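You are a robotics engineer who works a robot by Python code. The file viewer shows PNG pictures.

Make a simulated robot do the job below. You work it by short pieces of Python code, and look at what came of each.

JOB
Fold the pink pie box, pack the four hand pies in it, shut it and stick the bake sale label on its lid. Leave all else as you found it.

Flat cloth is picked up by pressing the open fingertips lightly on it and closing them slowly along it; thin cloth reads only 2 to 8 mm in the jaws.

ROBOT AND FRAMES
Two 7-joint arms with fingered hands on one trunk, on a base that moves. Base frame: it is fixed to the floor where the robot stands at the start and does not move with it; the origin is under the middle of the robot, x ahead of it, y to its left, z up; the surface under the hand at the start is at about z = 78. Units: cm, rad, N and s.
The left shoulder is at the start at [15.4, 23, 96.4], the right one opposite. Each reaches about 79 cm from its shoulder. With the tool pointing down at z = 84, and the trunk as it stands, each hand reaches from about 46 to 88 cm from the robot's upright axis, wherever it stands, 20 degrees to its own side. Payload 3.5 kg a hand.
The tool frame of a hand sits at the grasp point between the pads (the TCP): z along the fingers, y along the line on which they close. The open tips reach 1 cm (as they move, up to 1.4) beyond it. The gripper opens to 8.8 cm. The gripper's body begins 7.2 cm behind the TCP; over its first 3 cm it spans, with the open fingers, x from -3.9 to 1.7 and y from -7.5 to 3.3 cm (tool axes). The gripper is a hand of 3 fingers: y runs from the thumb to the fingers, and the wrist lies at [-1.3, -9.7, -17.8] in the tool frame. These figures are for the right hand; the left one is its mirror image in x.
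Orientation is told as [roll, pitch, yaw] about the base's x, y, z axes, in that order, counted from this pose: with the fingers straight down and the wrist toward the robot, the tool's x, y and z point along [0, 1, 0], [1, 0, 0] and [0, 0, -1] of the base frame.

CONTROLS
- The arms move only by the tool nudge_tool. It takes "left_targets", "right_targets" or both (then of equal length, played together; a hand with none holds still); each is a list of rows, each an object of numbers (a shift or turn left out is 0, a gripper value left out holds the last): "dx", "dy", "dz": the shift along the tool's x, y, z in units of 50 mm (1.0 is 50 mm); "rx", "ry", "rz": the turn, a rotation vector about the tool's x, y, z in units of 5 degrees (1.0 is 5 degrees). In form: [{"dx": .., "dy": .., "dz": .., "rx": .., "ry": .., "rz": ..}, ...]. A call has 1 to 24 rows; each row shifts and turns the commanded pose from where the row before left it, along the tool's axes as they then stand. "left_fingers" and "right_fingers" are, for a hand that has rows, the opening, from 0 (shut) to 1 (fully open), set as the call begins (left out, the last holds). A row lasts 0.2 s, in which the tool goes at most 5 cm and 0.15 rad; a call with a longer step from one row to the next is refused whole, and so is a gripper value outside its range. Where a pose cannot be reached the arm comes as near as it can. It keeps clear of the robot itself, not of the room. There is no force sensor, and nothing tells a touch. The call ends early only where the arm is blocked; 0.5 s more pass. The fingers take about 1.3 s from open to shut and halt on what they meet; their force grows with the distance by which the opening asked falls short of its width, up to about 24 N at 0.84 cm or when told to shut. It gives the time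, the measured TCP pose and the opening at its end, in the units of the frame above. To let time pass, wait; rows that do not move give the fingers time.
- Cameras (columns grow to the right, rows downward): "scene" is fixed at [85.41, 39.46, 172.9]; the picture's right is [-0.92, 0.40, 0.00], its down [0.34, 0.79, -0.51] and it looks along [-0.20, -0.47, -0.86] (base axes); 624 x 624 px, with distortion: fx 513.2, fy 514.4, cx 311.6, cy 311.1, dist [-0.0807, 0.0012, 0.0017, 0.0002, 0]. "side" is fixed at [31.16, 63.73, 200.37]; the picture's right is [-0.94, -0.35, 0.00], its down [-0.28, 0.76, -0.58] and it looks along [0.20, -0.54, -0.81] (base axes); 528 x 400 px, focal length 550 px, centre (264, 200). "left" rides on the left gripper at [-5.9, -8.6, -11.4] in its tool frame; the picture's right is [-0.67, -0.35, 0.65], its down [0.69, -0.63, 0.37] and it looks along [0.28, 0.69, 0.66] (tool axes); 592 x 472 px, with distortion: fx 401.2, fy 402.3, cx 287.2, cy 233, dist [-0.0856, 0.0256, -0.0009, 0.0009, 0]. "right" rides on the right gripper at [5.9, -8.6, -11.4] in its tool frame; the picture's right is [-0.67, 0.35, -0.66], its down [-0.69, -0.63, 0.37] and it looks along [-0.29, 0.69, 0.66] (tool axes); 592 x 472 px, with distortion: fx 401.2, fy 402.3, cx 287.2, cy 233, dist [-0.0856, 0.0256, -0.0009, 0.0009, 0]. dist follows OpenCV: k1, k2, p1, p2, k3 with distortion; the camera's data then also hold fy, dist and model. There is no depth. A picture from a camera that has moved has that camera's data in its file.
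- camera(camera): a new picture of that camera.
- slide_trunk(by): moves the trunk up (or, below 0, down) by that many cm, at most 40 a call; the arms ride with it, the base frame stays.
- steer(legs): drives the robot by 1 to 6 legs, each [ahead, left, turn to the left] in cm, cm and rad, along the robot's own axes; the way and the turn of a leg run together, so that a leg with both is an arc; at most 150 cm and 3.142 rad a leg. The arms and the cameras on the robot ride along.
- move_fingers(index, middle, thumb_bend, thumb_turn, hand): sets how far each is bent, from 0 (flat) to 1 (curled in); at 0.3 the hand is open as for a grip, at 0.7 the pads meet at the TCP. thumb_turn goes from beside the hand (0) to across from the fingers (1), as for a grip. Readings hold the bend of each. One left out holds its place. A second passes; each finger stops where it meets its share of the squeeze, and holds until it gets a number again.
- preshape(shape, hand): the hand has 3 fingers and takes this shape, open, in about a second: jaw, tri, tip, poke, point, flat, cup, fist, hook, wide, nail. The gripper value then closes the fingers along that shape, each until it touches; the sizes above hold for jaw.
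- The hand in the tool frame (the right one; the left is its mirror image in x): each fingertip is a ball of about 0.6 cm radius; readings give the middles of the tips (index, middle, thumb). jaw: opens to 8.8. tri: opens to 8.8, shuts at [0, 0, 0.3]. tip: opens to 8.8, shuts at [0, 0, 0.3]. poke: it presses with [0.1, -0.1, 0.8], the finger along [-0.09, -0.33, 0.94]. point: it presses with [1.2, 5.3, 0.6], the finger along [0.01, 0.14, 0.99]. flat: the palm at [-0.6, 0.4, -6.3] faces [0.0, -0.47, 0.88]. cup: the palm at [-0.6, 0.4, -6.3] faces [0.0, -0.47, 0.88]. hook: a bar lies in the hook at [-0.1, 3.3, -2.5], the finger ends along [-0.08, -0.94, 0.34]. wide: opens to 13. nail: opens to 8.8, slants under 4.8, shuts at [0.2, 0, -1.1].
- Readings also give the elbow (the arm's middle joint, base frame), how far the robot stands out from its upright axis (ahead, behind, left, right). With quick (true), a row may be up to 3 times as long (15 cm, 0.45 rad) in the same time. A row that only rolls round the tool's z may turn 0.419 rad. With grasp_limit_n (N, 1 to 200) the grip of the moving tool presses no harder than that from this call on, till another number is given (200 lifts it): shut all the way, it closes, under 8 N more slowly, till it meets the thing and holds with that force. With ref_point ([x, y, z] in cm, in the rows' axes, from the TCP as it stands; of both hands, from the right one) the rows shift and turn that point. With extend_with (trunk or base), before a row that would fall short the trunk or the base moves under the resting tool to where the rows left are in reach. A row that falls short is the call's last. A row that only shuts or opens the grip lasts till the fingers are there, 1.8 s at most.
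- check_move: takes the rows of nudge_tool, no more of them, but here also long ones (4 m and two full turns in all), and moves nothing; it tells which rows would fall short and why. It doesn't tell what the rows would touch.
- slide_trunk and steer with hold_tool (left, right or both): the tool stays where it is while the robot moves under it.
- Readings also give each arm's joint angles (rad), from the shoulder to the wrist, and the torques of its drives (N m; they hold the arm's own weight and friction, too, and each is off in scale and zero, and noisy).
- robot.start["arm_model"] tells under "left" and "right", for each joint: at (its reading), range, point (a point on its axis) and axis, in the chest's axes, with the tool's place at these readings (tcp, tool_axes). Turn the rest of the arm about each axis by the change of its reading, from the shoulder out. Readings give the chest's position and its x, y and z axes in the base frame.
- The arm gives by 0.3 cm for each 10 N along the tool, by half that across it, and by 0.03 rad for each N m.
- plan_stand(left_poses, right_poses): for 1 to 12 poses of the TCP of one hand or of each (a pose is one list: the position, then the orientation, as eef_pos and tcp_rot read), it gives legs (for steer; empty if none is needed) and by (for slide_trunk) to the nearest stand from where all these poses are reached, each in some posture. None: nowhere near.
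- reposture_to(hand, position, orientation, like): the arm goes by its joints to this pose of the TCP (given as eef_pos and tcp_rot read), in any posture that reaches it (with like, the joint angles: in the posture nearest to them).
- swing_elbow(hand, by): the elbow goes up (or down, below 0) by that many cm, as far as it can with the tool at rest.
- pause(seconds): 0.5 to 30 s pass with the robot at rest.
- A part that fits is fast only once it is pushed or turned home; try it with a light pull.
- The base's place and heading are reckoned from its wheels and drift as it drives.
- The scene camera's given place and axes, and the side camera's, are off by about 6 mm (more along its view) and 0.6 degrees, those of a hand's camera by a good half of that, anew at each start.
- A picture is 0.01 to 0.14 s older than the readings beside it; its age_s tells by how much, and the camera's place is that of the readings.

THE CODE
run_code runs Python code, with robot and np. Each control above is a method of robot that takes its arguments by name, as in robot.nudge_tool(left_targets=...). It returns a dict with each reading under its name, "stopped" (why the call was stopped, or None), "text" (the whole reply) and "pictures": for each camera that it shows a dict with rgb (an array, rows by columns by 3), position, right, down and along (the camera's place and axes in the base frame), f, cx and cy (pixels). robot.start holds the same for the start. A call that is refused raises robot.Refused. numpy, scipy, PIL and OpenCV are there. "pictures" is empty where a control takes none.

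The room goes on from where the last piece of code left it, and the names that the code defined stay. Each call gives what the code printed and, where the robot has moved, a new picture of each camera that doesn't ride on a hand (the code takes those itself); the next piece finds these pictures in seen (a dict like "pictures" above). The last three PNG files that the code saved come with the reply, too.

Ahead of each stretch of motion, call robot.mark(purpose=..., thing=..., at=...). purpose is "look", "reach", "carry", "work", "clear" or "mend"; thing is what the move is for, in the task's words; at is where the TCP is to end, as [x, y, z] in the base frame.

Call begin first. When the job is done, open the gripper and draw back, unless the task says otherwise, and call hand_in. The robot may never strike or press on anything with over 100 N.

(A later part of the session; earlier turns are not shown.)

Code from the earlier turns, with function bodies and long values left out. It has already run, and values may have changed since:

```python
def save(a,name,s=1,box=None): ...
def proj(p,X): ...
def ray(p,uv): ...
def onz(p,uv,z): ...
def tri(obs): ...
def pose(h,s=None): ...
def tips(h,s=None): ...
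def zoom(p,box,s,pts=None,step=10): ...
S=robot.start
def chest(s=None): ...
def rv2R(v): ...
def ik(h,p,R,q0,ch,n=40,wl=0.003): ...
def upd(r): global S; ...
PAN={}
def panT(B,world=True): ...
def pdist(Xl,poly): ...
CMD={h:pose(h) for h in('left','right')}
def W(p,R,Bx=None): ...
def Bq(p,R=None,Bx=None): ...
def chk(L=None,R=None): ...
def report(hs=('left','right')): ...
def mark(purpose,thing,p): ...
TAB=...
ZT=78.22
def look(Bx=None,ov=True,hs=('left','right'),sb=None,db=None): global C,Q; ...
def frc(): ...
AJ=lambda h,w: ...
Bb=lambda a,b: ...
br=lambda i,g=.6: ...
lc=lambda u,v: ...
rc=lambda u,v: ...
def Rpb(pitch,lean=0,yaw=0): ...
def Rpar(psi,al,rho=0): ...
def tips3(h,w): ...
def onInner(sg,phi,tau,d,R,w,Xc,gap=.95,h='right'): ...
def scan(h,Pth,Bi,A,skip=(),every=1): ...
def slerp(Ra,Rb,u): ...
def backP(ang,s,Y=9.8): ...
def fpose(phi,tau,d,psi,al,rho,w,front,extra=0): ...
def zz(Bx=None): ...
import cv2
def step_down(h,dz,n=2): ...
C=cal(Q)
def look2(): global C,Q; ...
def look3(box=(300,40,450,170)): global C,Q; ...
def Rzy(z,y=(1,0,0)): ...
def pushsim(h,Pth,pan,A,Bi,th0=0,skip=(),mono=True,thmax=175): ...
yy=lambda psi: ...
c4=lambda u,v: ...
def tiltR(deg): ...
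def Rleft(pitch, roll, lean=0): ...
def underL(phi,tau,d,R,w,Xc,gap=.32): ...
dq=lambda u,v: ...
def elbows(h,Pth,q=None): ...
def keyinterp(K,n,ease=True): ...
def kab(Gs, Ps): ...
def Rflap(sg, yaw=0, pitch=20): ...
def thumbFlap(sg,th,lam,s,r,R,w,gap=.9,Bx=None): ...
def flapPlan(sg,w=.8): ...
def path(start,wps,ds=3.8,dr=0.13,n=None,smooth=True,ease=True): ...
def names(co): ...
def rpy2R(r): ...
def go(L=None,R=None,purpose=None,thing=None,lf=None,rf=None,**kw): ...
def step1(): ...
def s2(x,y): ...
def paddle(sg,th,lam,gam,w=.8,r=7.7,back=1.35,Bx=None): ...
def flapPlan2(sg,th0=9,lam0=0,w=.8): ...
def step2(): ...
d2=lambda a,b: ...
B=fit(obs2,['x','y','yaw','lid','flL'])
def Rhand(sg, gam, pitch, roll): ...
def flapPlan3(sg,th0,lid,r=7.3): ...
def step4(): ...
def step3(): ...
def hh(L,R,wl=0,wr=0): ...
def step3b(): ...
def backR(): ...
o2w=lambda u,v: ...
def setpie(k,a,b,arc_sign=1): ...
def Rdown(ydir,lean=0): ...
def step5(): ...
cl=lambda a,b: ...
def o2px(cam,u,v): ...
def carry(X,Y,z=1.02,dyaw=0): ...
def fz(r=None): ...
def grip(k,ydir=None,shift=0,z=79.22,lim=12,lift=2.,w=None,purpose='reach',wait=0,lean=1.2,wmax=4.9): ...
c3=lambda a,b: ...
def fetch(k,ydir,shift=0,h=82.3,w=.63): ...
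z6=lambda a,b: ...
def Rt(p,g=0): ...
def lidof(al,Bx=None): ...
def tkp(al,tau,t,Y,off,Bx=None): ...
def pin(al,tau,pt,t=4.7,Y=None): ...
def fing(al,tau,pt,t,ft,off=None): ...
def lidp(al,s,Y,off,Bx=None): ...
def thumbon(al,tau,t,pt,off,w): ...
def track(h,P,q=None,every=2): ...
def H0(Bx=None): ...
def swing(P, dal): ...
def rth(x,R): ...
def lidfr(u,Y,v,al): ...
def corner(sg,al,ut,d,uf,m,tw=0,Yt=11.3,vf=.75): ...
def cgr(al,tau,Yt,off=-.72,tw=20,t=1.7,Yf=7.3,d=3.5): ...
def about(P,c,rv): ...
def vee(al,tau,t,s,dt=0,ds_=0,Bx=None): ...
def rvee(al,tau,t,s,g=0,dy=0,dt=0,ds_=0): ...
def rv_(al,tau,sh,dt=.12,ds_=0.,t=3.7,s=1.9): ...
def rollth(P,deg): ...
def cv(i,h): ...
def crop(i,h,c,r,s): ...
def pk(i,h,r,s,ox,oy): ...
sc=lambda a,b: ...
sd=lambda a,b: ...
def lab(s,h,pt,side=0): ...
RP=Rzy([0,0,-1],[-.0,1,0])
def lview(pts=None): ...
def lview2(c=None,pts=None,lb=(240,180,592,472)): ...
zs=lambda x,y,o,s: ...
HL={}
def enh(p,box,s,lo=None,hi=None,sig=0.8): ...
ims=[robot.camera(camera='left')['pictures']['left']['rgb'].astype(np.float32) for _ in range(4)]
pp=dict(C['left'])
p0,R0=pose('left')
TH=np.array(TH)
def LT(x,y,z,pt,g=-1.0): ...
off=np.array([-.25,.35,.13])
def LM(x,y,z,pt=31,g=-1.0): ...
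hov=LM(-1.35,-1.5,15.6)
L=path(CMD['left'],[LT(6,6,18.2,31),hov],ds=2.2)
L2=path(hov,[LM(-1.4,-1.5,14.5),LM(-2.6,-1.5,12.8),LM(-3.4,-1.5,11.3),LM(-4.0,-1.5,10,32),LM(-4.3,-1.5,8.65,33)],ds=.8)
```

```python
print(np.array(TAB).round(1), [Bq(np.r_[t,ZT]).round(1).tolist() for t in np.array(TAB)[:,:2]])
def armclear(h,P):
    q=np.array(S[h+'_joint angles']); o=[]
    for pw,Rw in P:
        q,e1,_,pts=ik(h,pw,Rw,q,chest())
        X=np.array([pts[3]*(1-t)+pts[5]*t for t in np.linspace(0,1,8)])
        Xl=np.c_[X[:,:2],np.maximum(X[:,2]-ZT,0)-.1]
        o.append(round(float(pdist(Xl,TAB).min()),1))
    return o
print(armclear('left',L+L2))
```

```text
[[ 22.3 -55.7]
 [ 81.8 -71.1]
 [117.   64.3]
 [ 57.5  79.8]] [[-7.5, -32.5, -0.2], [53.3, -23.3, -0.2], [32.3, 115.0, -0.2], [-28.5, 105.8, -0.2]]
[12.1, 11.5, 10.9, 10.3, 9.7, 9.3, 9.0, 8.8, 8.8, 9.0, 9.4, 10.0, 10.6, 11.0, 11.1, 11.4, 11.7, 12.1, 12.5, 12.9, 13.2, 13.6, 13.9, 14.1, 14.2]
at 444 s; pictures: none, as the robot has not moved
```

```python
r=go(L,None,'carry','bake sale label')
look(B,ov=False)
LTOOL={k:(X-p0)@R0 for k,X in HL.items()}
p1,R1=pose('left'); LW=np.array([p1+R1@v for v in LTOOL.values()])
TGT=np.array([W([x,y,7.08],np.eye(3))[0] for x,y in[(-5.8,-5.65),(-5.8,1.95),(5.6,1.95),(5.6,-5.65)]])
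print({k:Bq(x).round(2).tolist() for k,x in zip(LTOOL,LW)})
save(np.hstack([zoom(C['left'],(192,172,592,472),2,pts=np.r_[LW,TGT],step=20),zoom(C['right'],(100,0,500,300),2,pts=np.r_[LW,TGT],step=20)]),'a.png')
def bview(P=None):
    c=W([0,-1.85,9],np.eye(3))[0]
    u=proj(C['scene'],c)[0].astype(int); v=proj(C['side'],c)[0].astype(int)
    a=zoom(C['scene'],(u[0]-55,u[1]-55,u[0]+65,u[1]+65),7,pts=P); b=zoom(C['side'],(v[0]-60,v[1]-55,v[0]+60,v[1]+65),7,pts=P)
    save(np.hstack([a,b]),'b.png'); print('origins',u-55,v-[60,55])
bview(np.r_[LW,TGT])
```

```text
EXTRA {"left joints allow a turn about the tool's z of": [4.363, -0.698]}
left tcp(box) [-1.25 -1.66 15.54] err [-0.15  0.19  0.07] rot [ 0.4 -0.1  0.2] w 0.0 bend [0.7, 0.71, 0.71, 1.0] 
   tips [[-0.83, -1.86, 15.61], [-0.83, -0.64, 15.8], [-1.2, -1.56, 15.08]] 
   q [0.81, 0.192, -0.979, 2.203, -0.377, -1.703, 1.45] tau [11.71, -2.64, 4.06, 2.31, -0.18, -0.01, 0.04] elbow [-27.  23.   1.]
right tcp(box) [  3.56 -13.1   15.23] err [ 0.06 -0.1   0.23] rot [ 0.1 -0.2  0.1] w 4.33 bend [0.5, 0.5, 0.52, 1.0] 
   tips [[3.1, -10.25, 14.91], [4.43, -10.32, 14.94], [3.62, -15.95, 14.91]] 
   q [1.271, 1.141, -0.644, 1.813, 2.3, -1.588, -0.052] tau [11.69, 5.88, 5.99, 0.69, 0.18, 0.32, -0.01] elbow [-12. -45.  25.]
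{'FR': [-2.35, -5.65, 15.92], 'FL': [-2.17, 1.76, 15.93], 'BR': [5.67, -5.55, 7.87], 'BL': [5.75, 1.78, 8.29], 'kR': [0.47, -5.71, 13.71], 'kL': [1.27, 2.11, 13.83]}
origins [314 134] [292 115]
at 448 s; pictures: scene, side, a.png, b.png
```

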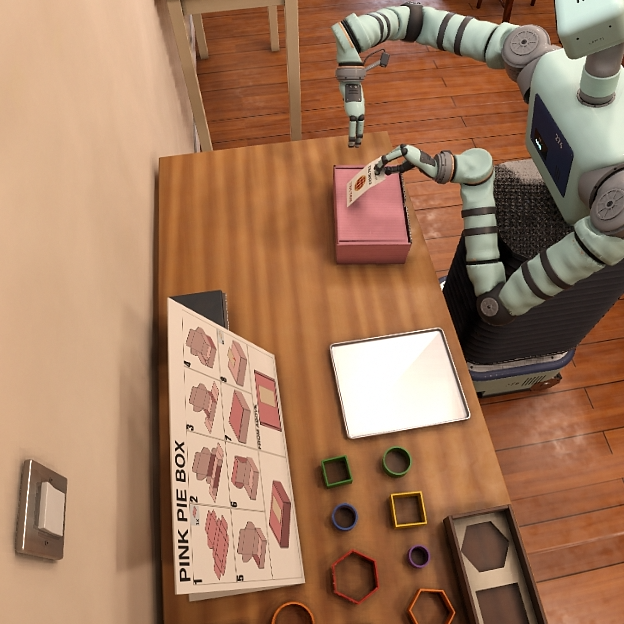

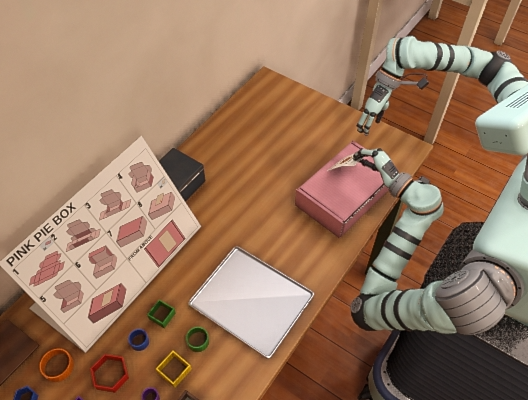

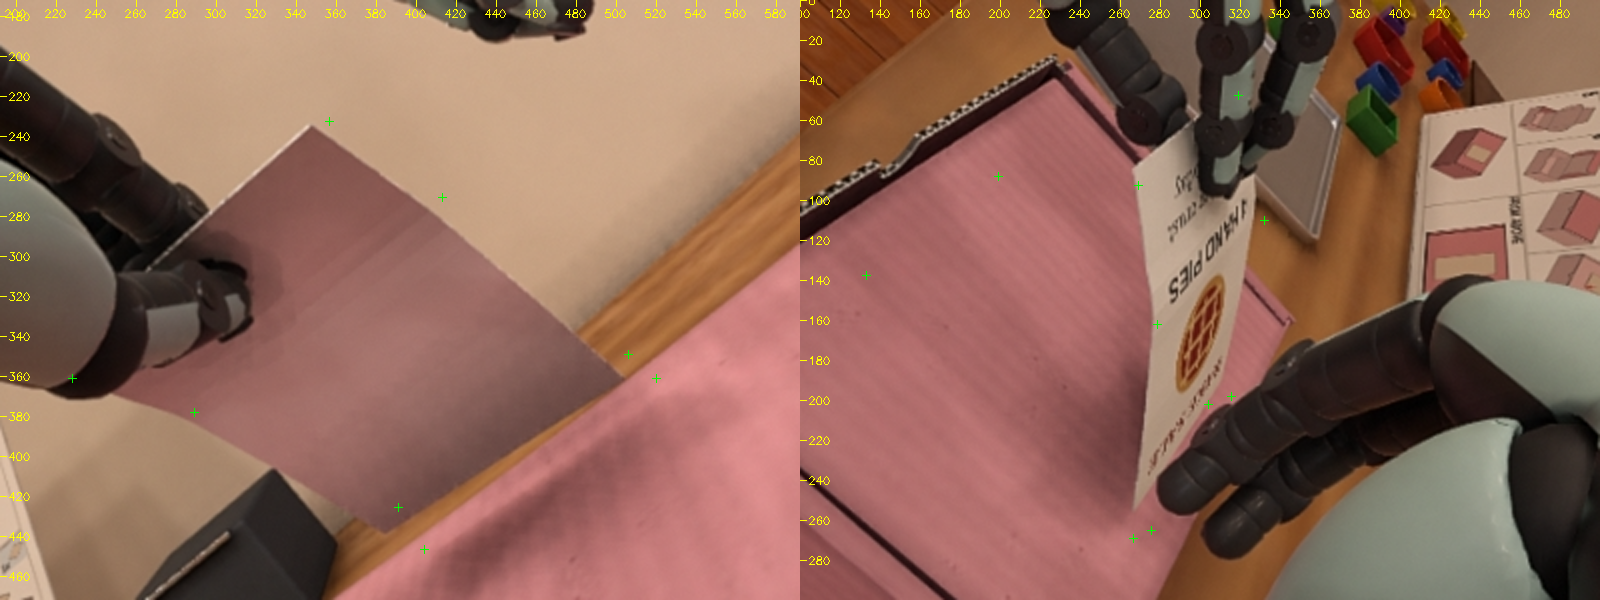

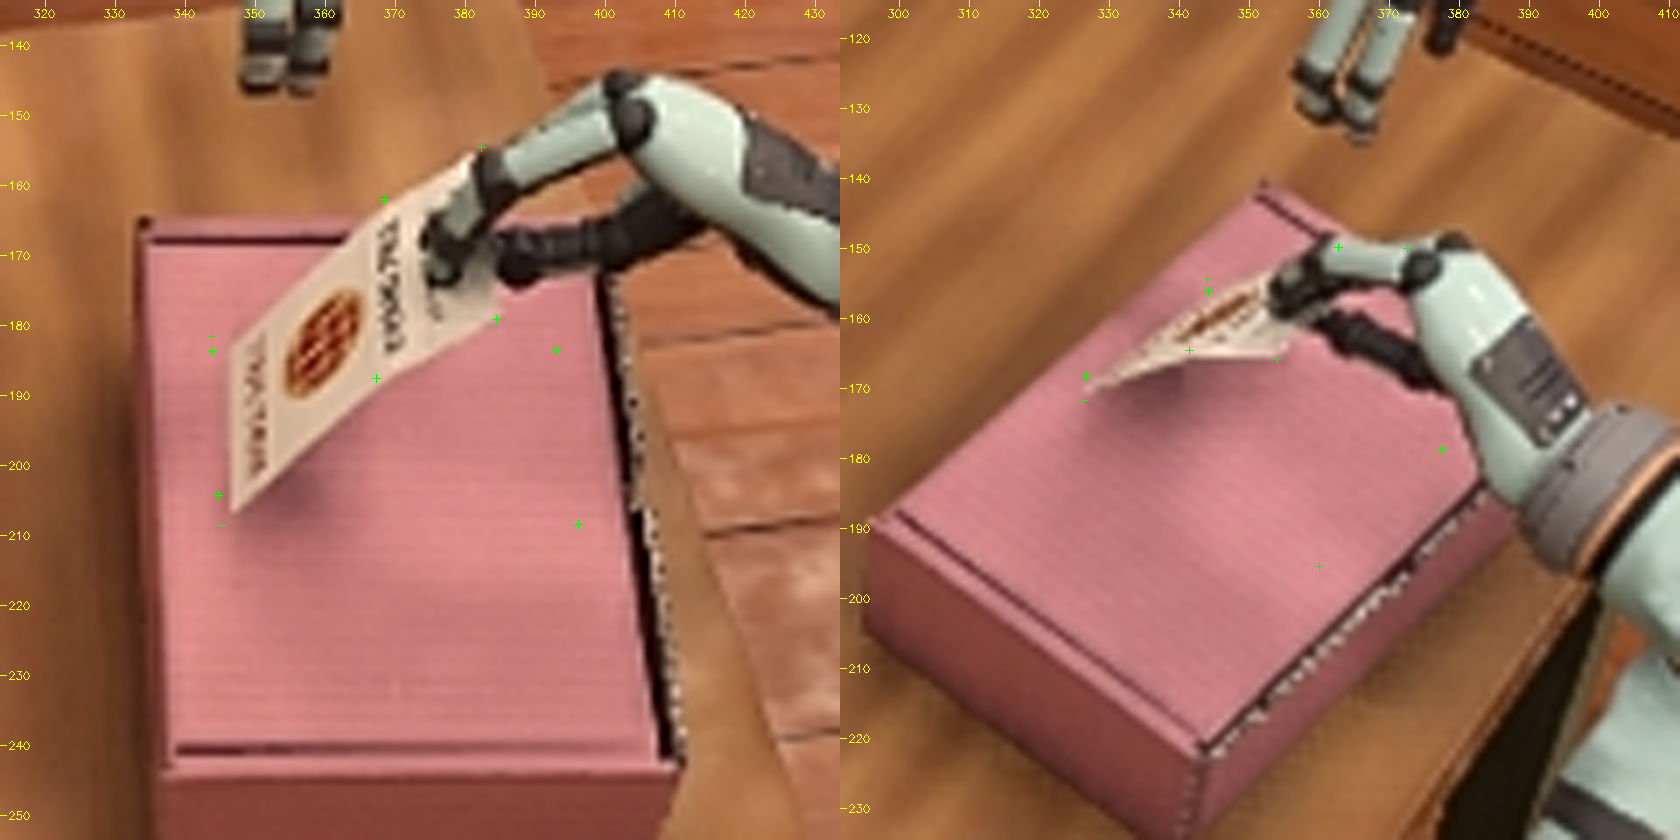

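```python
sc=lambda x,y:zs(x,y,(314,134),7); sd=lambda x,y:zs(x-840,y,(292,115),7); lf_=lambda x,y:zs(x,y,(192,172),2); rt_=lambda x,y:zs(x-800,y,(100,0),2)
obs={'BR':dict(scene=sc(231,351),left=lf_(624,378),right=rt_(1134,511)),
'BL':dict(scene=sc(233,516),left=lf_(388,533),side=sd(1083,394)),
'FR':dict(scene=sc(478,149),left=lf_(311,125),right=rt_(1133,168)),
'FL':dict(scene=sc(497,319),side=sd(1281,357),right=rt_(1189,118))}
for k,o in obs.items():
    X,e=tri([(C[c],np.array(uv)) for c,uv in o.items()]); print(k,Bq(X).round(2),e)
z=B['z']+7.05
for n,c,uv in[('BR','scene',sc(152,243)),('BL','scene',sc(175,748)),('FL','scene',sc(657,752)),('BR','side',sd(1258,200)),('BL','side',sd(900,515)),('FL','side',sd(1203,742)),('FL','right',rt_(1057,80))]:
    print('lid',n,c,Bq(np.ravel(onz(C[c],np.array(uv),z))).round(2))
```

```text
BR [ 5.   -5.18  7.61] [array([ 0. , -0.2]), array([1.5, 1.2]), array([ 1.1, -0.3])]
BL [5.34 2.36 8.01] [array([-0.2, -0.2]), array([-0.4,  0.7]), array([0.1, 0.1])]
FR [-2.46 -5.44 16.03] [array([ 1.1, -0. ]), array([2. , 0.2]), array([3.9, 3.3])]
FL [-2.31  0.81 14.91] [array([-0.5,  0.3]), array([1.7, 1. ]), array([6.4, 2.7])]
lid BR scene [  7.42 -10.7    7.05]
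lid BL scene [ 7.37 10.91  7.05]
lid FL scene [-7.39 11.15  7.05]
lid BR side [  7.17 -10.79   7.05]
lid BL side [ 7.03 10.94  7.05]
lid FL side [-7.64 11.08  7.05]
lid FL right [-7.54  9.24  7.05]
at 448 s; pictures: none, as the robot has not moved
```

```python
off=np.array([-.15,.2,.08])
def Rl(pt): return rv2R(np.radians([0,0,2.0]))@rv2R(np.radians([-3.0,0,0]))@Rt(pt,-1.0)
def LM(x,z,pt=31,y=-1.82): return W(np.array([x,y,z])-off,Rl(pt))
L=path(CMD['left'],[LM(-0.85,15.2),LM(-0.95,14.6),LM(-2.3,12.9),LM(-3.3,11.3)],ds=.7,dr=.03)
print(len(L))
r=go(L,None,'carry','bake sale label')
look(B,ov=False)
save(np.hstack([zoom(C['left'],(192,172,592,472),2,pts=TGT,step=20),zoom(C['right'],(50,0,450,300),2,pts=TGT,step=20)]),'a.png')
bview(TGT)
```

```text
10
EXTRA {"left joints allow a turn about the tool's z of": [4.014, -0.524]}
left tcp(box) [-3.36 -1.82 11.35] err [-0.21  0.2   0.13] rot [0.4 0.2 0.1] w 0.0 bend [0.7, 0.71, 0.7, 1.0] 
   tips [[-2.96, -2.28, 11.42], [-3.01, -0.9, 11.56], [-3.44, -1.8, 10.86]] 
   q [0.707, 0.201, -1.08, 2.166, -0.527, -1.705, 1.597] tau [10.0, -2.93, 4.23, 2.64, -0.12, -0.02, 0.01] elbow [-30.  24.  -0.]
right tcp(box) [  3.56 -13.11  15.23] err [ 0.06 -0.11  0.23] rot [ 0.1 -0.2  0.2] w 4.33 bend [0.5, 0.5, 0.52, 1.0] 
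   tips [[3.09, -10.26, 14.91], [4.42, -10.33, 14.94], [3.63, -15.96, 14.91]] 
   q [1.271, 1.141, -0.644, 1.813, 2.3, -1.588, -0.052] tau [11.83, 6.1, 5.85, 0.71, 0.17, 0.3, -0.01] elbow [-12. -45.  25.]
origins [314 134] [292 115]
at 450 s; pictures: scene, side, a.png, b.png
```

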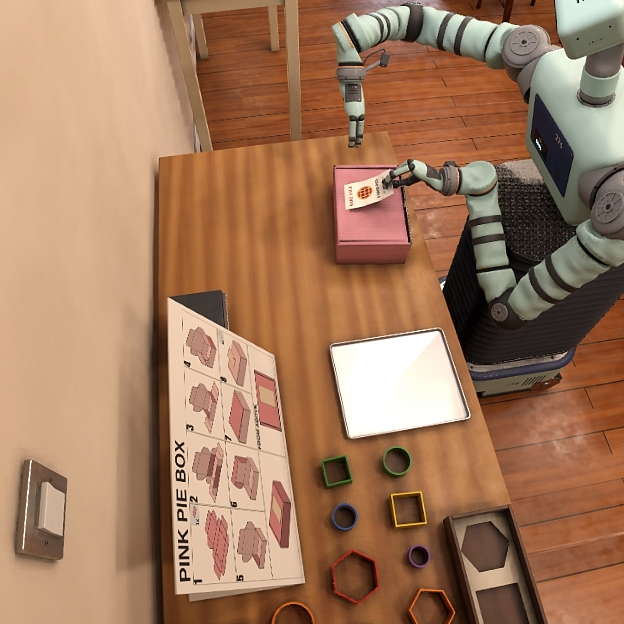

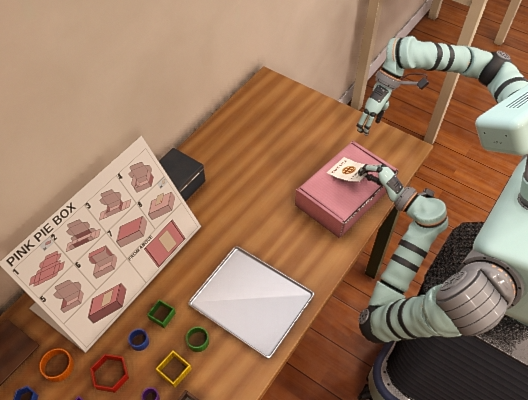

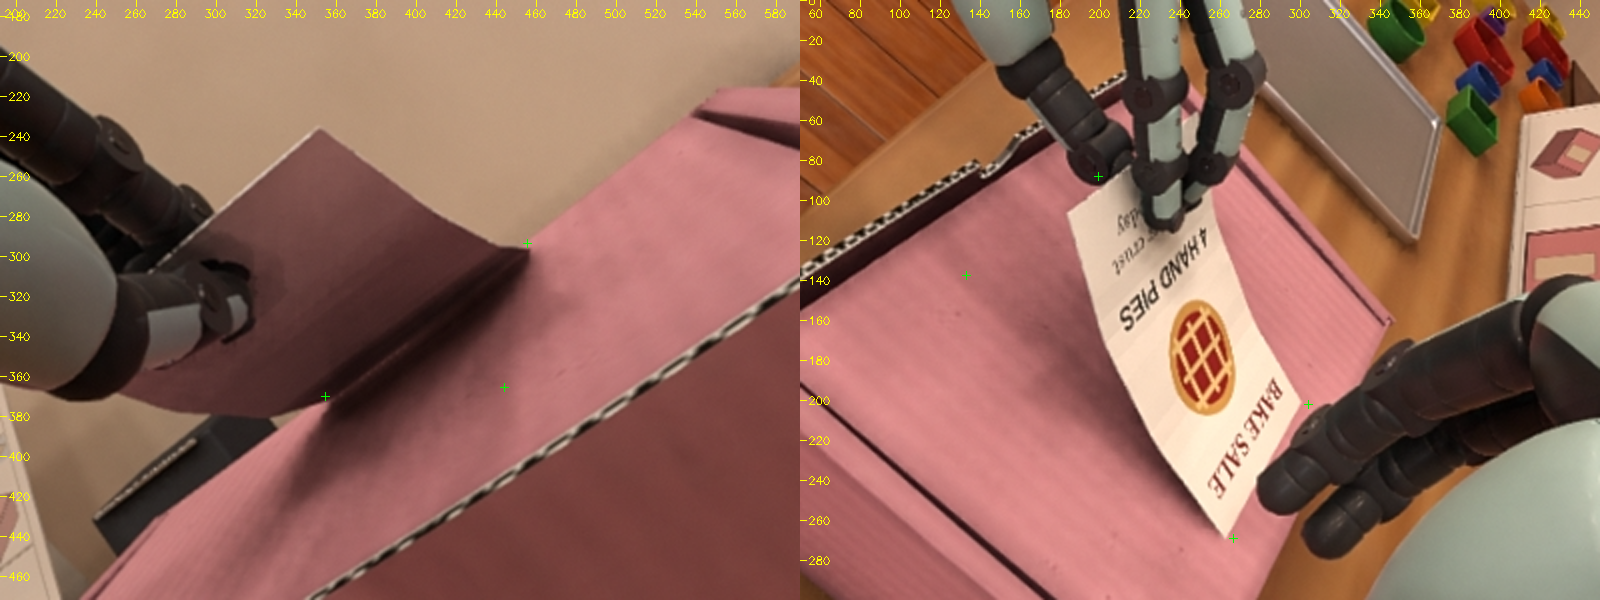

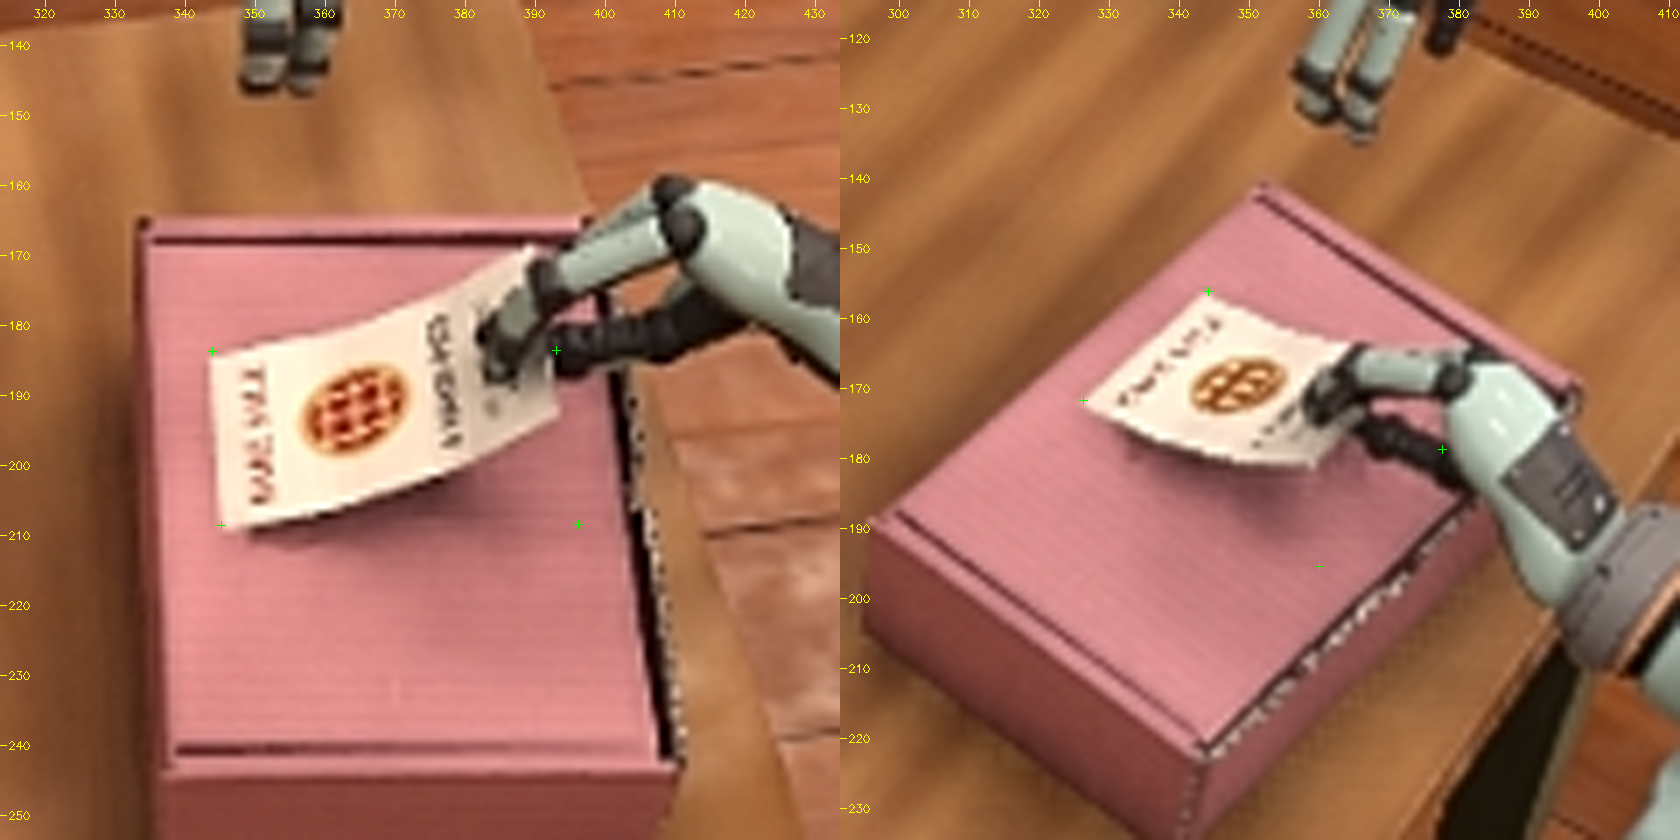

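```python
offR=np.array([.03,-.12,.18])
def RM(x,z,y=-1.75): return W(np.array([x,y,z])-offR,RP)
n=12
L=path(CMD['left'],[LM(-3.9,10.0,32),LM(-4.22,8.75,33)],n=7); L=L+[L[-1]]*(n-len(L))
Rr=path(CMD['right'],[RM(3.7,13.2,-5),RM(3.7,11,-2.1),RM(3.7,9.2)],n=n)
print(hh(L,Rr,0,.5))
mark('carry','bake sale label',L[-1][0])
r=go(L,Rr)
look(B,ov=False)
save(np.hstack([zoom(C['left'],(192,172,592,472),2,pts=TGT,step=20),zoom(C['right'],(100,100,500,400),2,pts=TGT,step=20)]),'a.png')
bview(TGT); frc()
```

```text
[8.0, 7.5, 7.0, 6.6, 6.4, 6.3, 6.1, 5.9, 5.9, 5.9, 5.9, 5.8]
EXTRA {"left joints allow a turn about the tool's z of": [3.84, -0.524], "right joints allow a turn about the tool's z of": [2.094, -1.222]}
left tcp(box) [-4.07 -1.82  8.69] err [0.   0.2  0.02] rot [ 0.3  0.1 -0.1] w 0.0 bend [0.7, 0.71, 0.7, 1.0] 
   tips [[-3.7, -1.97, 8.69], [-3.73, -0.79, 8.86], [-4.17, -1.8, 8.21]] 
   q [0.667, 0.215, -1.115, 2.145, -0.545, -1.707, 1.646] tau [9.62, -2.12, 3.97, 2.64, -0.27, -0.18, 0.04] elbow [-31.  24.  -1.]
right tcp(box) [ 3.63 -1.72  9.28] err [-0.04 -0.09  0.26] rot [ 0.1 -0.1  0.1] w 4.33 bend [0.5, 0.5, 0.52, 1.0] 
   tips [[3.16, 1.12, 8.97], [4.49, 1.06, 8.99], [3.7, -4.57, 8.96]] 
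   q [1.335, 0.819, -0.806, 1.707, 1.988, -1.468, 0.044] tau [13.69, 4.95, 6.07, 1.5, 0.15, 0.27, -0.04] elbow [ -8. -36.  20.]
origins [314 134] [292 115]
F right (box axes) [ 0.  -0.4  0.3] F left [ 8.5  0.5 -1.8]
at 453 s; pictures: scene, side, a.png, b.png
```

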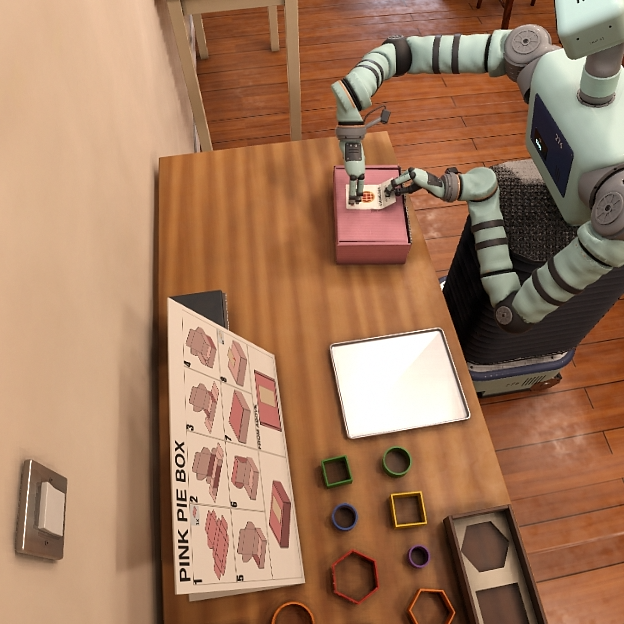

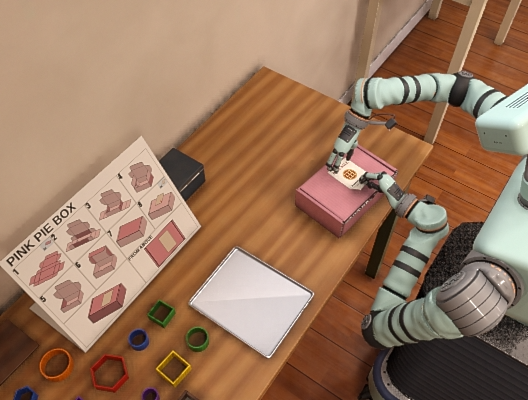

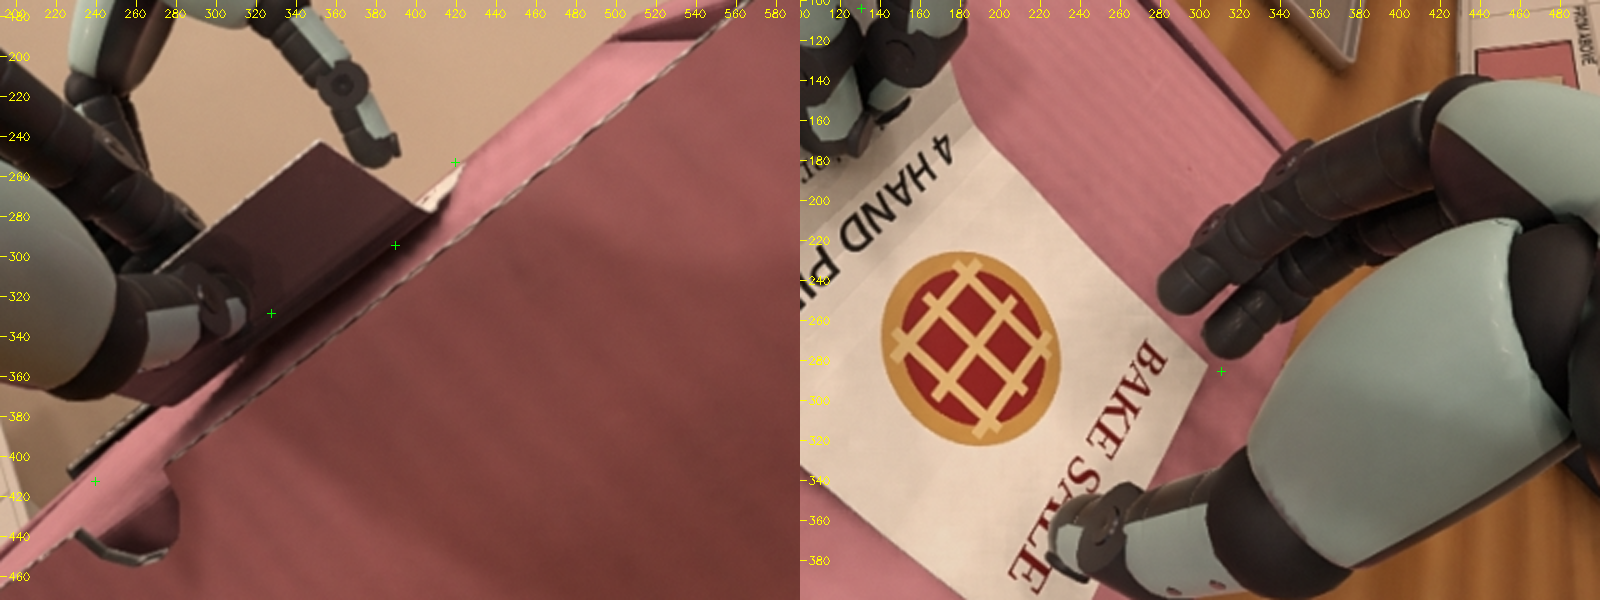

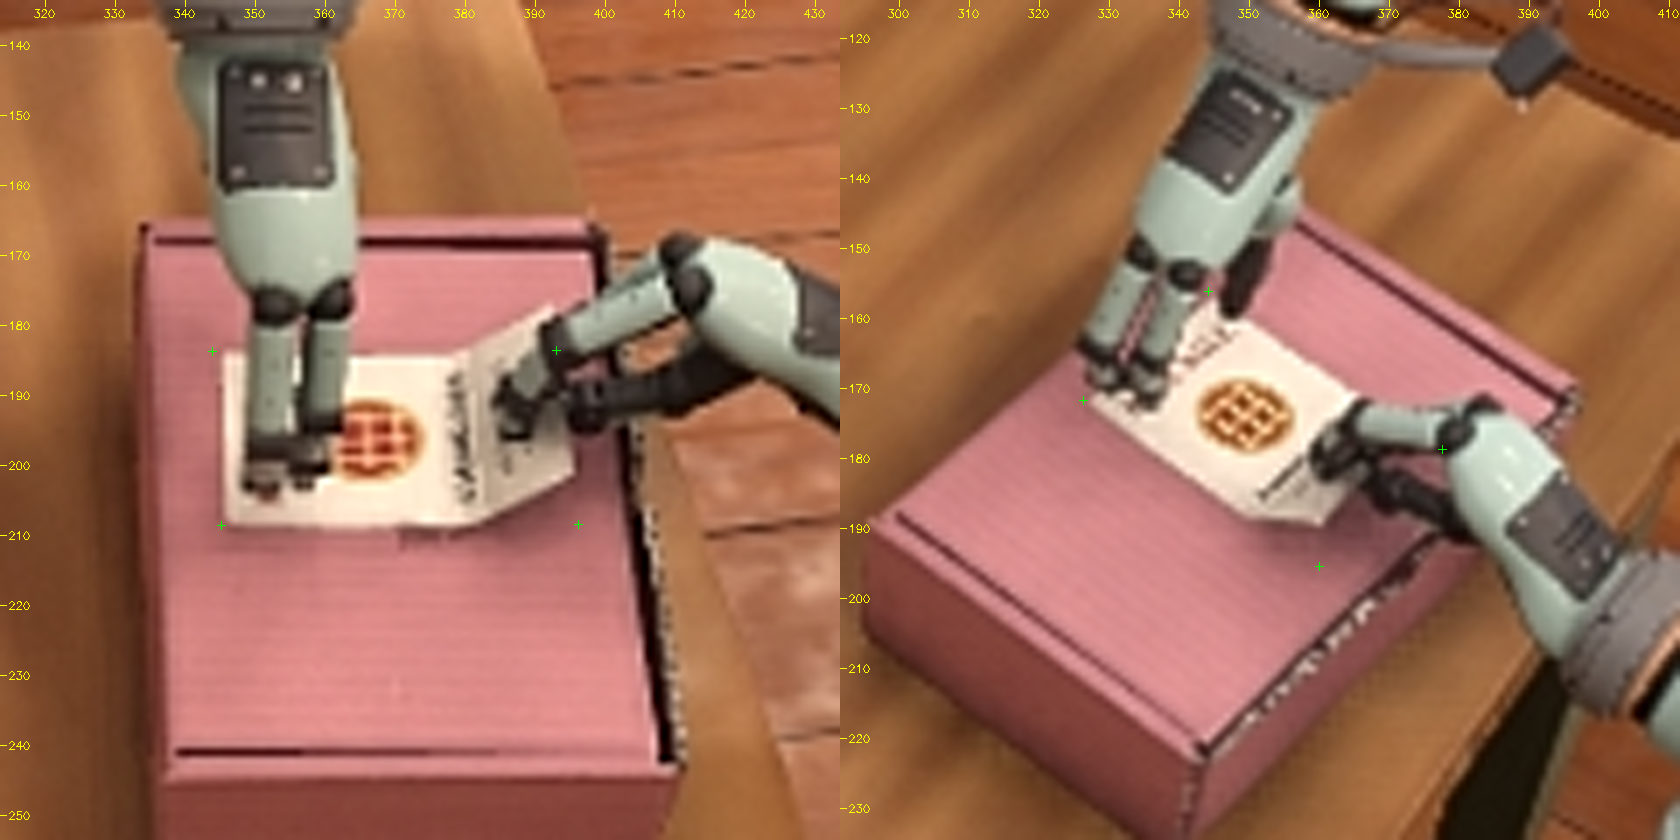

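```python
for k in('lid','tuck','flL','back','front','oL','iL'):
    print(k,np.round(PAN[k][3],2).tolist())
T=panT(B,False)
for k in('lid','tuck','flL'):
    P_=np.c_[np.array(PAN[k][3])[:,:2],np.zeros(len(PAN[k][3]))]
    print(k,(P_@T[k][:3,:3].T+T[k][:3,3]).round(2).tolist())
save(zoom(C['left'],(180,160,592,472),3,pts=np.r_[tips('left'),tips('right')],step=20),'a.png')
```

```text
lid [[14.7, -10.65], [29.6, -10.65], [29.6, 10.65], [14.7, 10.65]]
tuck [[29.6, -10.25], [34.4, -10.2], [35.6, -9.7], [36.1, -8.5], [36.1, 8.5], [35.6, 9.7], [34.4, 10.2], [29.6, 10.25]]
flL [[15.0, 10.65], [15.4, 12.1], [16.8, 13.9], [18.8, 15.5], [21.4, 17.0], [26.8, 17.0], [28.95, 10.65]]
back [[7.62, -11.5], [14.7, -11.5], [14.7, 11.5], [7.62, 11.5]]
front [[-7.62, -11.5], [-7.62, 11.5], [-14.78, 11.5], [-14.78, 1.0], [-14.1, 0.7], [-13.8, 0.0], [-14.1, -0.7], [-14.78, -1.0], [-14.78, -11.5]]
oL [[-7.75, 11.8], [-7.75, 18.9], [7.75, 18.9], [7.75, 11.8]]
iL [[-7.35, 19.55], [-7.1, 26.5], [-5.4, 26.5], [-5.3, 26.8], [-2.75, 26.8], [-2.65, 26.5], [2.65, 26.5], [2.75, 26.8], [5.3, 26.8], [5.4, 26.5], [7.1, 26.5], [7.35, 19.55]]
lid [[8.11, -10.65, 6.86], [-6.79, -10.65, 6.86], [-6.79, 10.65, 6.86], [8.11, 10.65, 6.86]]
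tuck [[-6.69, -10.25, 6.96], [-6.85, -10.2, 2.16], [-6.9, -9.7, 0.96], [-6.91, -8.5, 0.46], [-6.91, 8.5, 0.46], [-6.9, 9.7, 0.96], [-6.85, 10.2, 2.16], [-6.69, 10.25, 6.96]]
flL [[7.81, 10.55, 6.96], [7.41, 10.55, 5.51], [6.01, 10.55, 3.71], [4.01, 10.55, 2.11], [1.41, 10.55, 0.61], [-3.99, 10.55, 0.61], [-6.14, 10.55, 6.96]]
at 453 s; pictures: a.png
```

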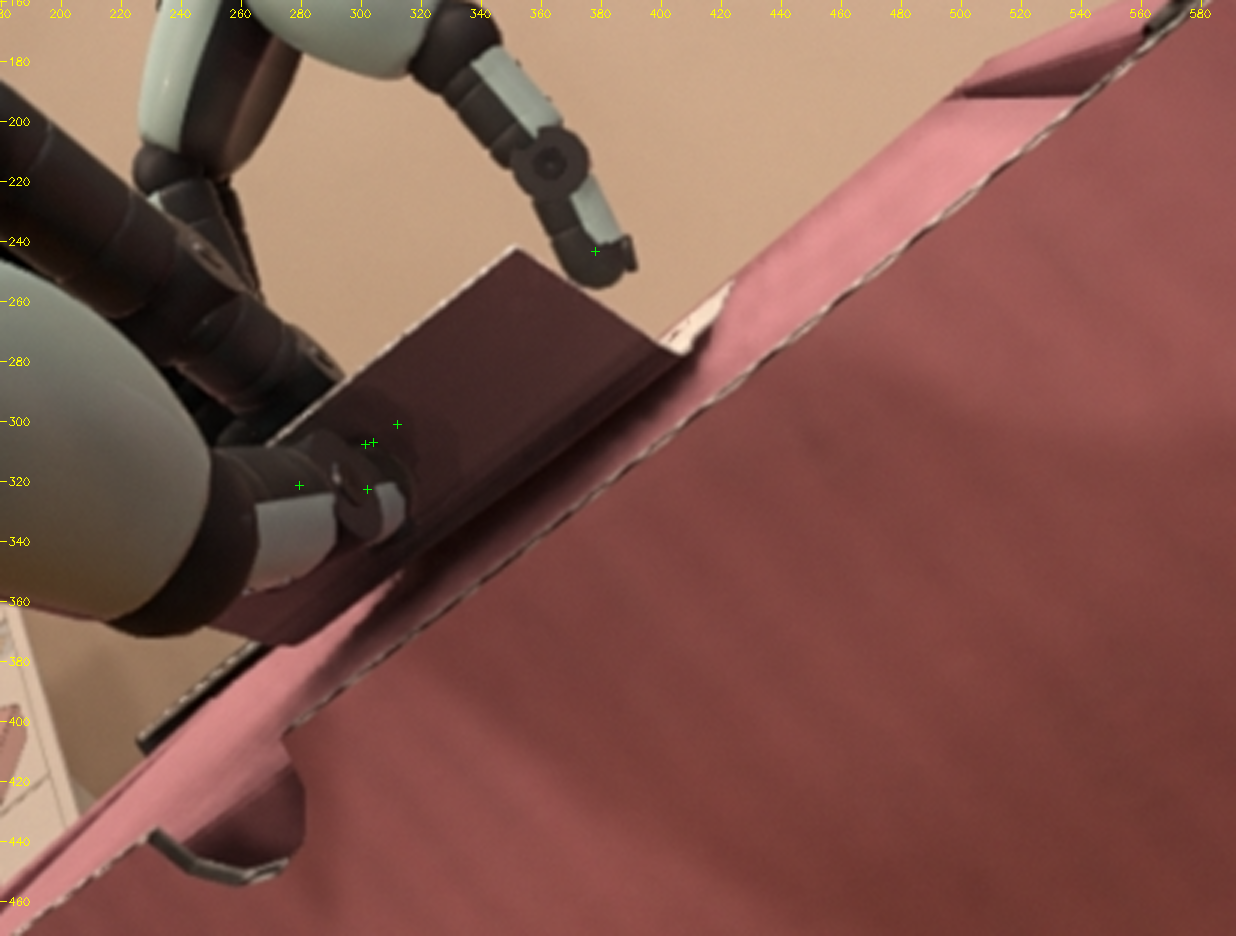

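```python
Rr=path(CMD['right'],[RM(3.55,8.2),RM(3.55,7.35)],n=5)
r=go(None,Rr,'work','bake sale label',mh='right')
look(B,ov=False)
def lv():
    save(np.hstack([zoom(C['left'],(192,140,592,440),2,pts=None,step=20),zoom(C['right'],(100,130,500,430),2,pts=None,step=20)]),'a.png')
    bview(TGT); frc()
lv()
```

```text
EXTRA {"right joints allow a turn about the tool's z of": [2.094, -1.222]}
left tcp(box) [-4.33 -1.83  8.72] err [-0.26  0.19  0.05] rot [0.2 0.1 0. ] w 0.0 bend [0.7, 0.71, 0.71, 1.0] 
   tips [[-3.91, -2.41, 8.71], [-4.0, -0.81, 8.88], [-4.51, -1.91, 8.19]] 
   q [0.667, 0.216, -1.115, 2.142, -0.545, -1.705, 1.648] tau [9.91, -2.74, 3.57, 2.75, -0.14, 0.03, 0.01] elbow [-31.  24.  -1.]
right tcp(box) [ 3.48 -1.79  7.94] err [-0.04 -0.16  0.77] rot [ 0.  -0.2  0.2] w 4.38 bend [0.5, 0.51, 0.5, 1.0] 
   tips [[3.01, 1.06, 7.62], [4.34, 1.0, 7.64], [3.56, -4.64, 7.63]] 
   q [1.307, 0.806, -0.813, 1.703, 1.958, -1.449, 0.021] tau [8.8, 4.18, 2.6, 0.13, -0.54, -0.57, -0.16] elbow [ -8. -36.  20.]
origins [314 134] [292 115]
F right (box axes) [  1.8   1.7 -10.4] F left [ 7.7 -0.4 -1.9]
at 455 s; pictures: scene, side, a.png, b.png
```

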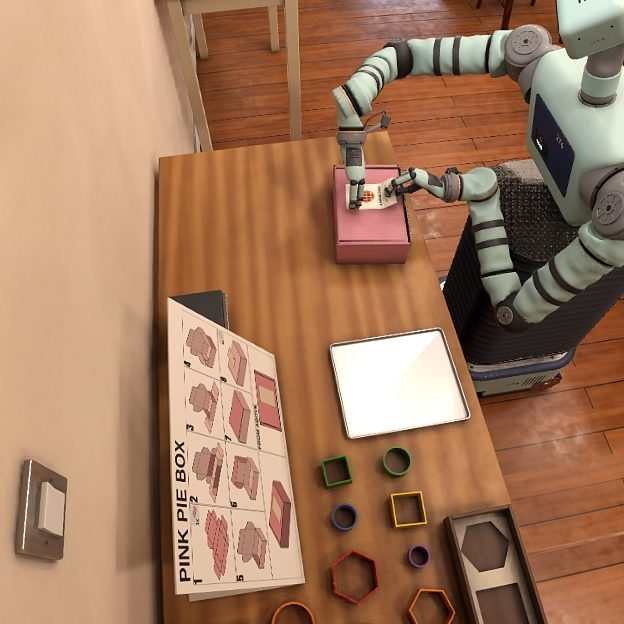

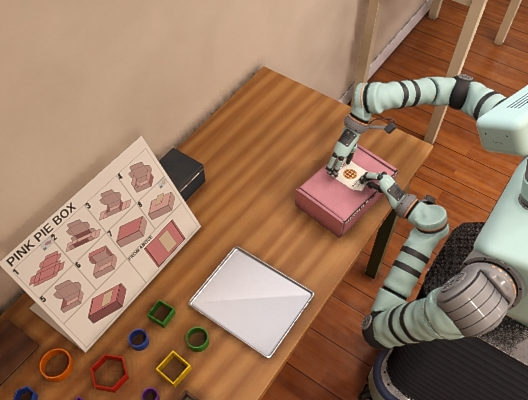

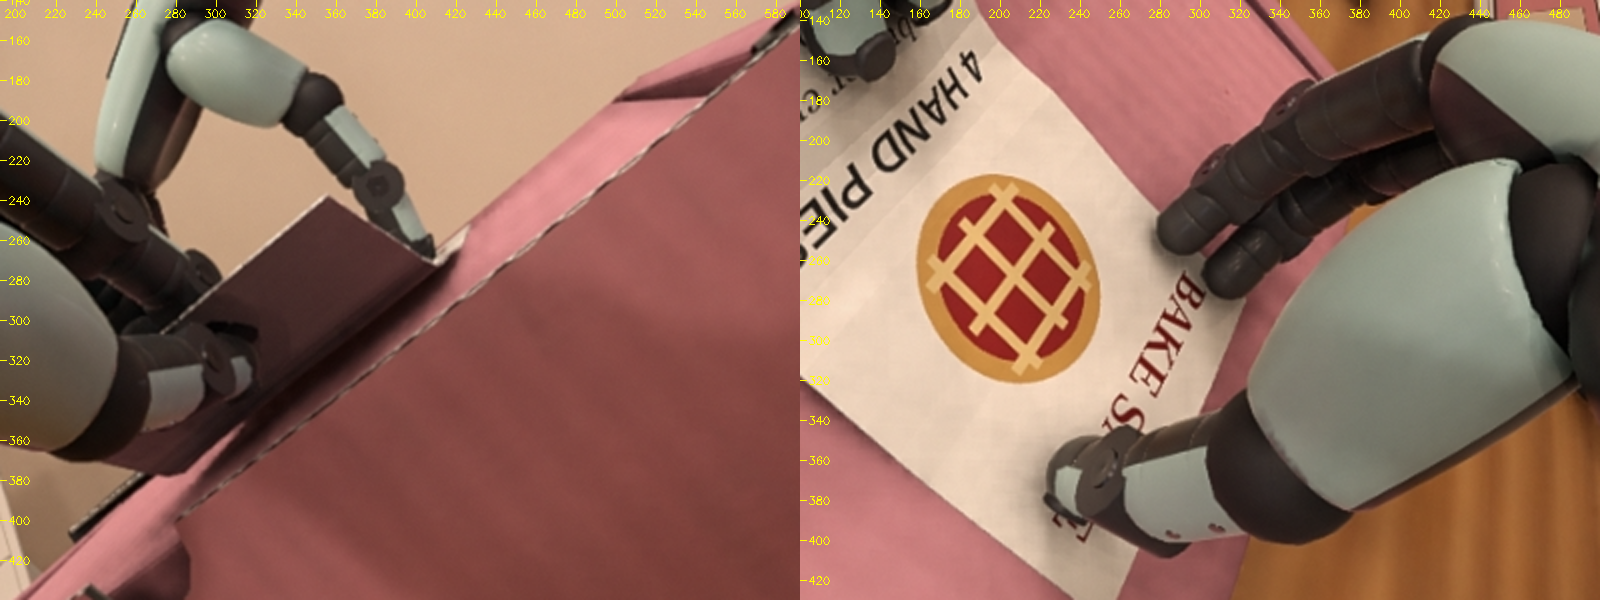

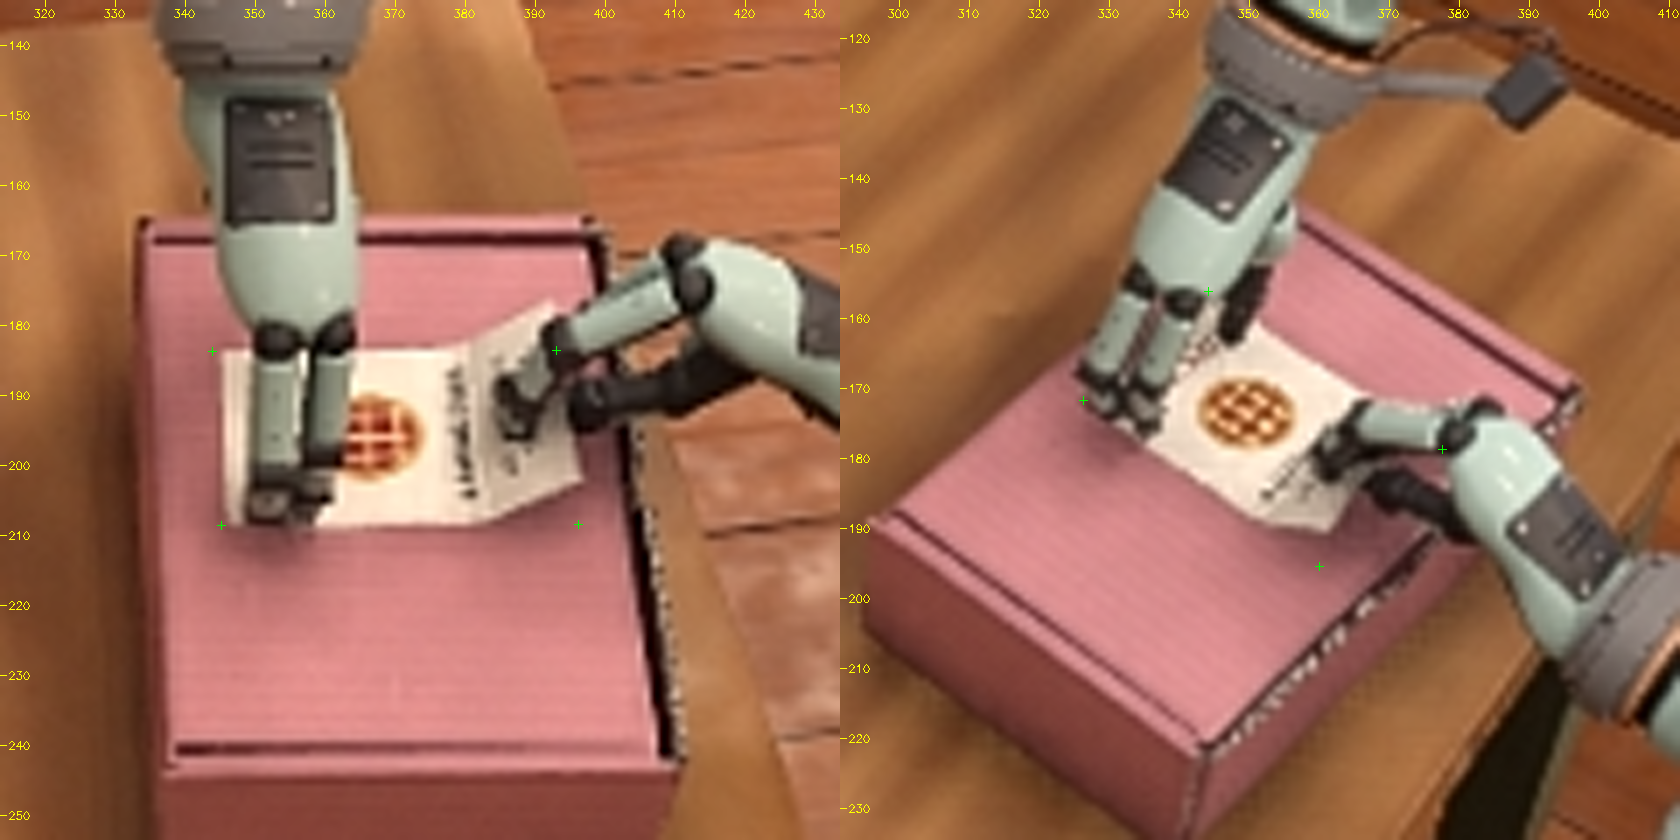

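```python
out=W([-9,6,16],Rt(38,8))
mark('clear','bake sale label',out[0])
r=upd(robot.move_fingers(index=0.58,middle=0.58,hand='left'))
report(('left',))
L=path(CMD['left'],[LM(-5.6,8.9,33),LM(-7.6,9.5,33)],ds=.8)
r=go(L,None)
look(B,ov=False); lv()
```

```text
left tcp(box) [-4.3  -1.88  8.61] err [-0.23  0.14 -0.06] rot [0.2 0.2 0.1] w 0.73 bend [0.56, 0.58, 0.72, 1.0] 
   tips [[-2.93, -2.47, 9.66], [-3.08, -0.75, 9.99], [-4.47, -1.96, 8.08]] 
   q [0.668, 0.218, -1.114, 2.143, -0.543, -1.703, 1.648] tau [9.41, -2.73, 3.7, 2.9, -0.28, -0.06, 0.03] elbow [-31.  24.  -1.]
EXTRA {"left joints allow a turn about the tool's z of": [4.014, -0.524]}
left tcp(box) [-7.65 -1.87  9.36] err [-0.2   0.15 -0.06] rot [0.2 0.1 0. ] w 1.45 bend [0.52, 0.58, 0.74, 1.0] 
   tips [[-5.88, -2.16, 11.07], [-6.4, -0.86, 10.75], [-7.83, -1.95, 8.83]] 
   q [0.618, 0.208, -1.176, 2.229, -0.579, -1.773, 1.621] tau [7.14, -2.81, 3.35, 2.87, -0.12, -0.04, 0.0] elbow [-33.  24.  -1.]
right tcp(box) [ 3.33 -1.66  7.89] err [-0.19 -0.03  0.72] rot [ 0.4 -0.2  0.2] w 4.38 bend [0.5, 0.5, 0.5, 1.0] 
   tips [[2.86, 1.19, 7.59], [4.28, 1.15, 7.58], [3.44, -4.47, 7.57]] 
   q [1.304, 0.806, -0.81, 1.705, 1.955, -1.443, 0.019] tau [9.23, 5.11, 2.24, 0.17, -0.65, -0.69, -0.11] elbow [ -8. -36.  19.]
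origins [314 134] [292 115]
F right (box axes) [  1.9   0.8 -10. ] F left [ 6.6  0.1 -2.1]
at 458 s; pictures: scene, side, a.png, b.png
```

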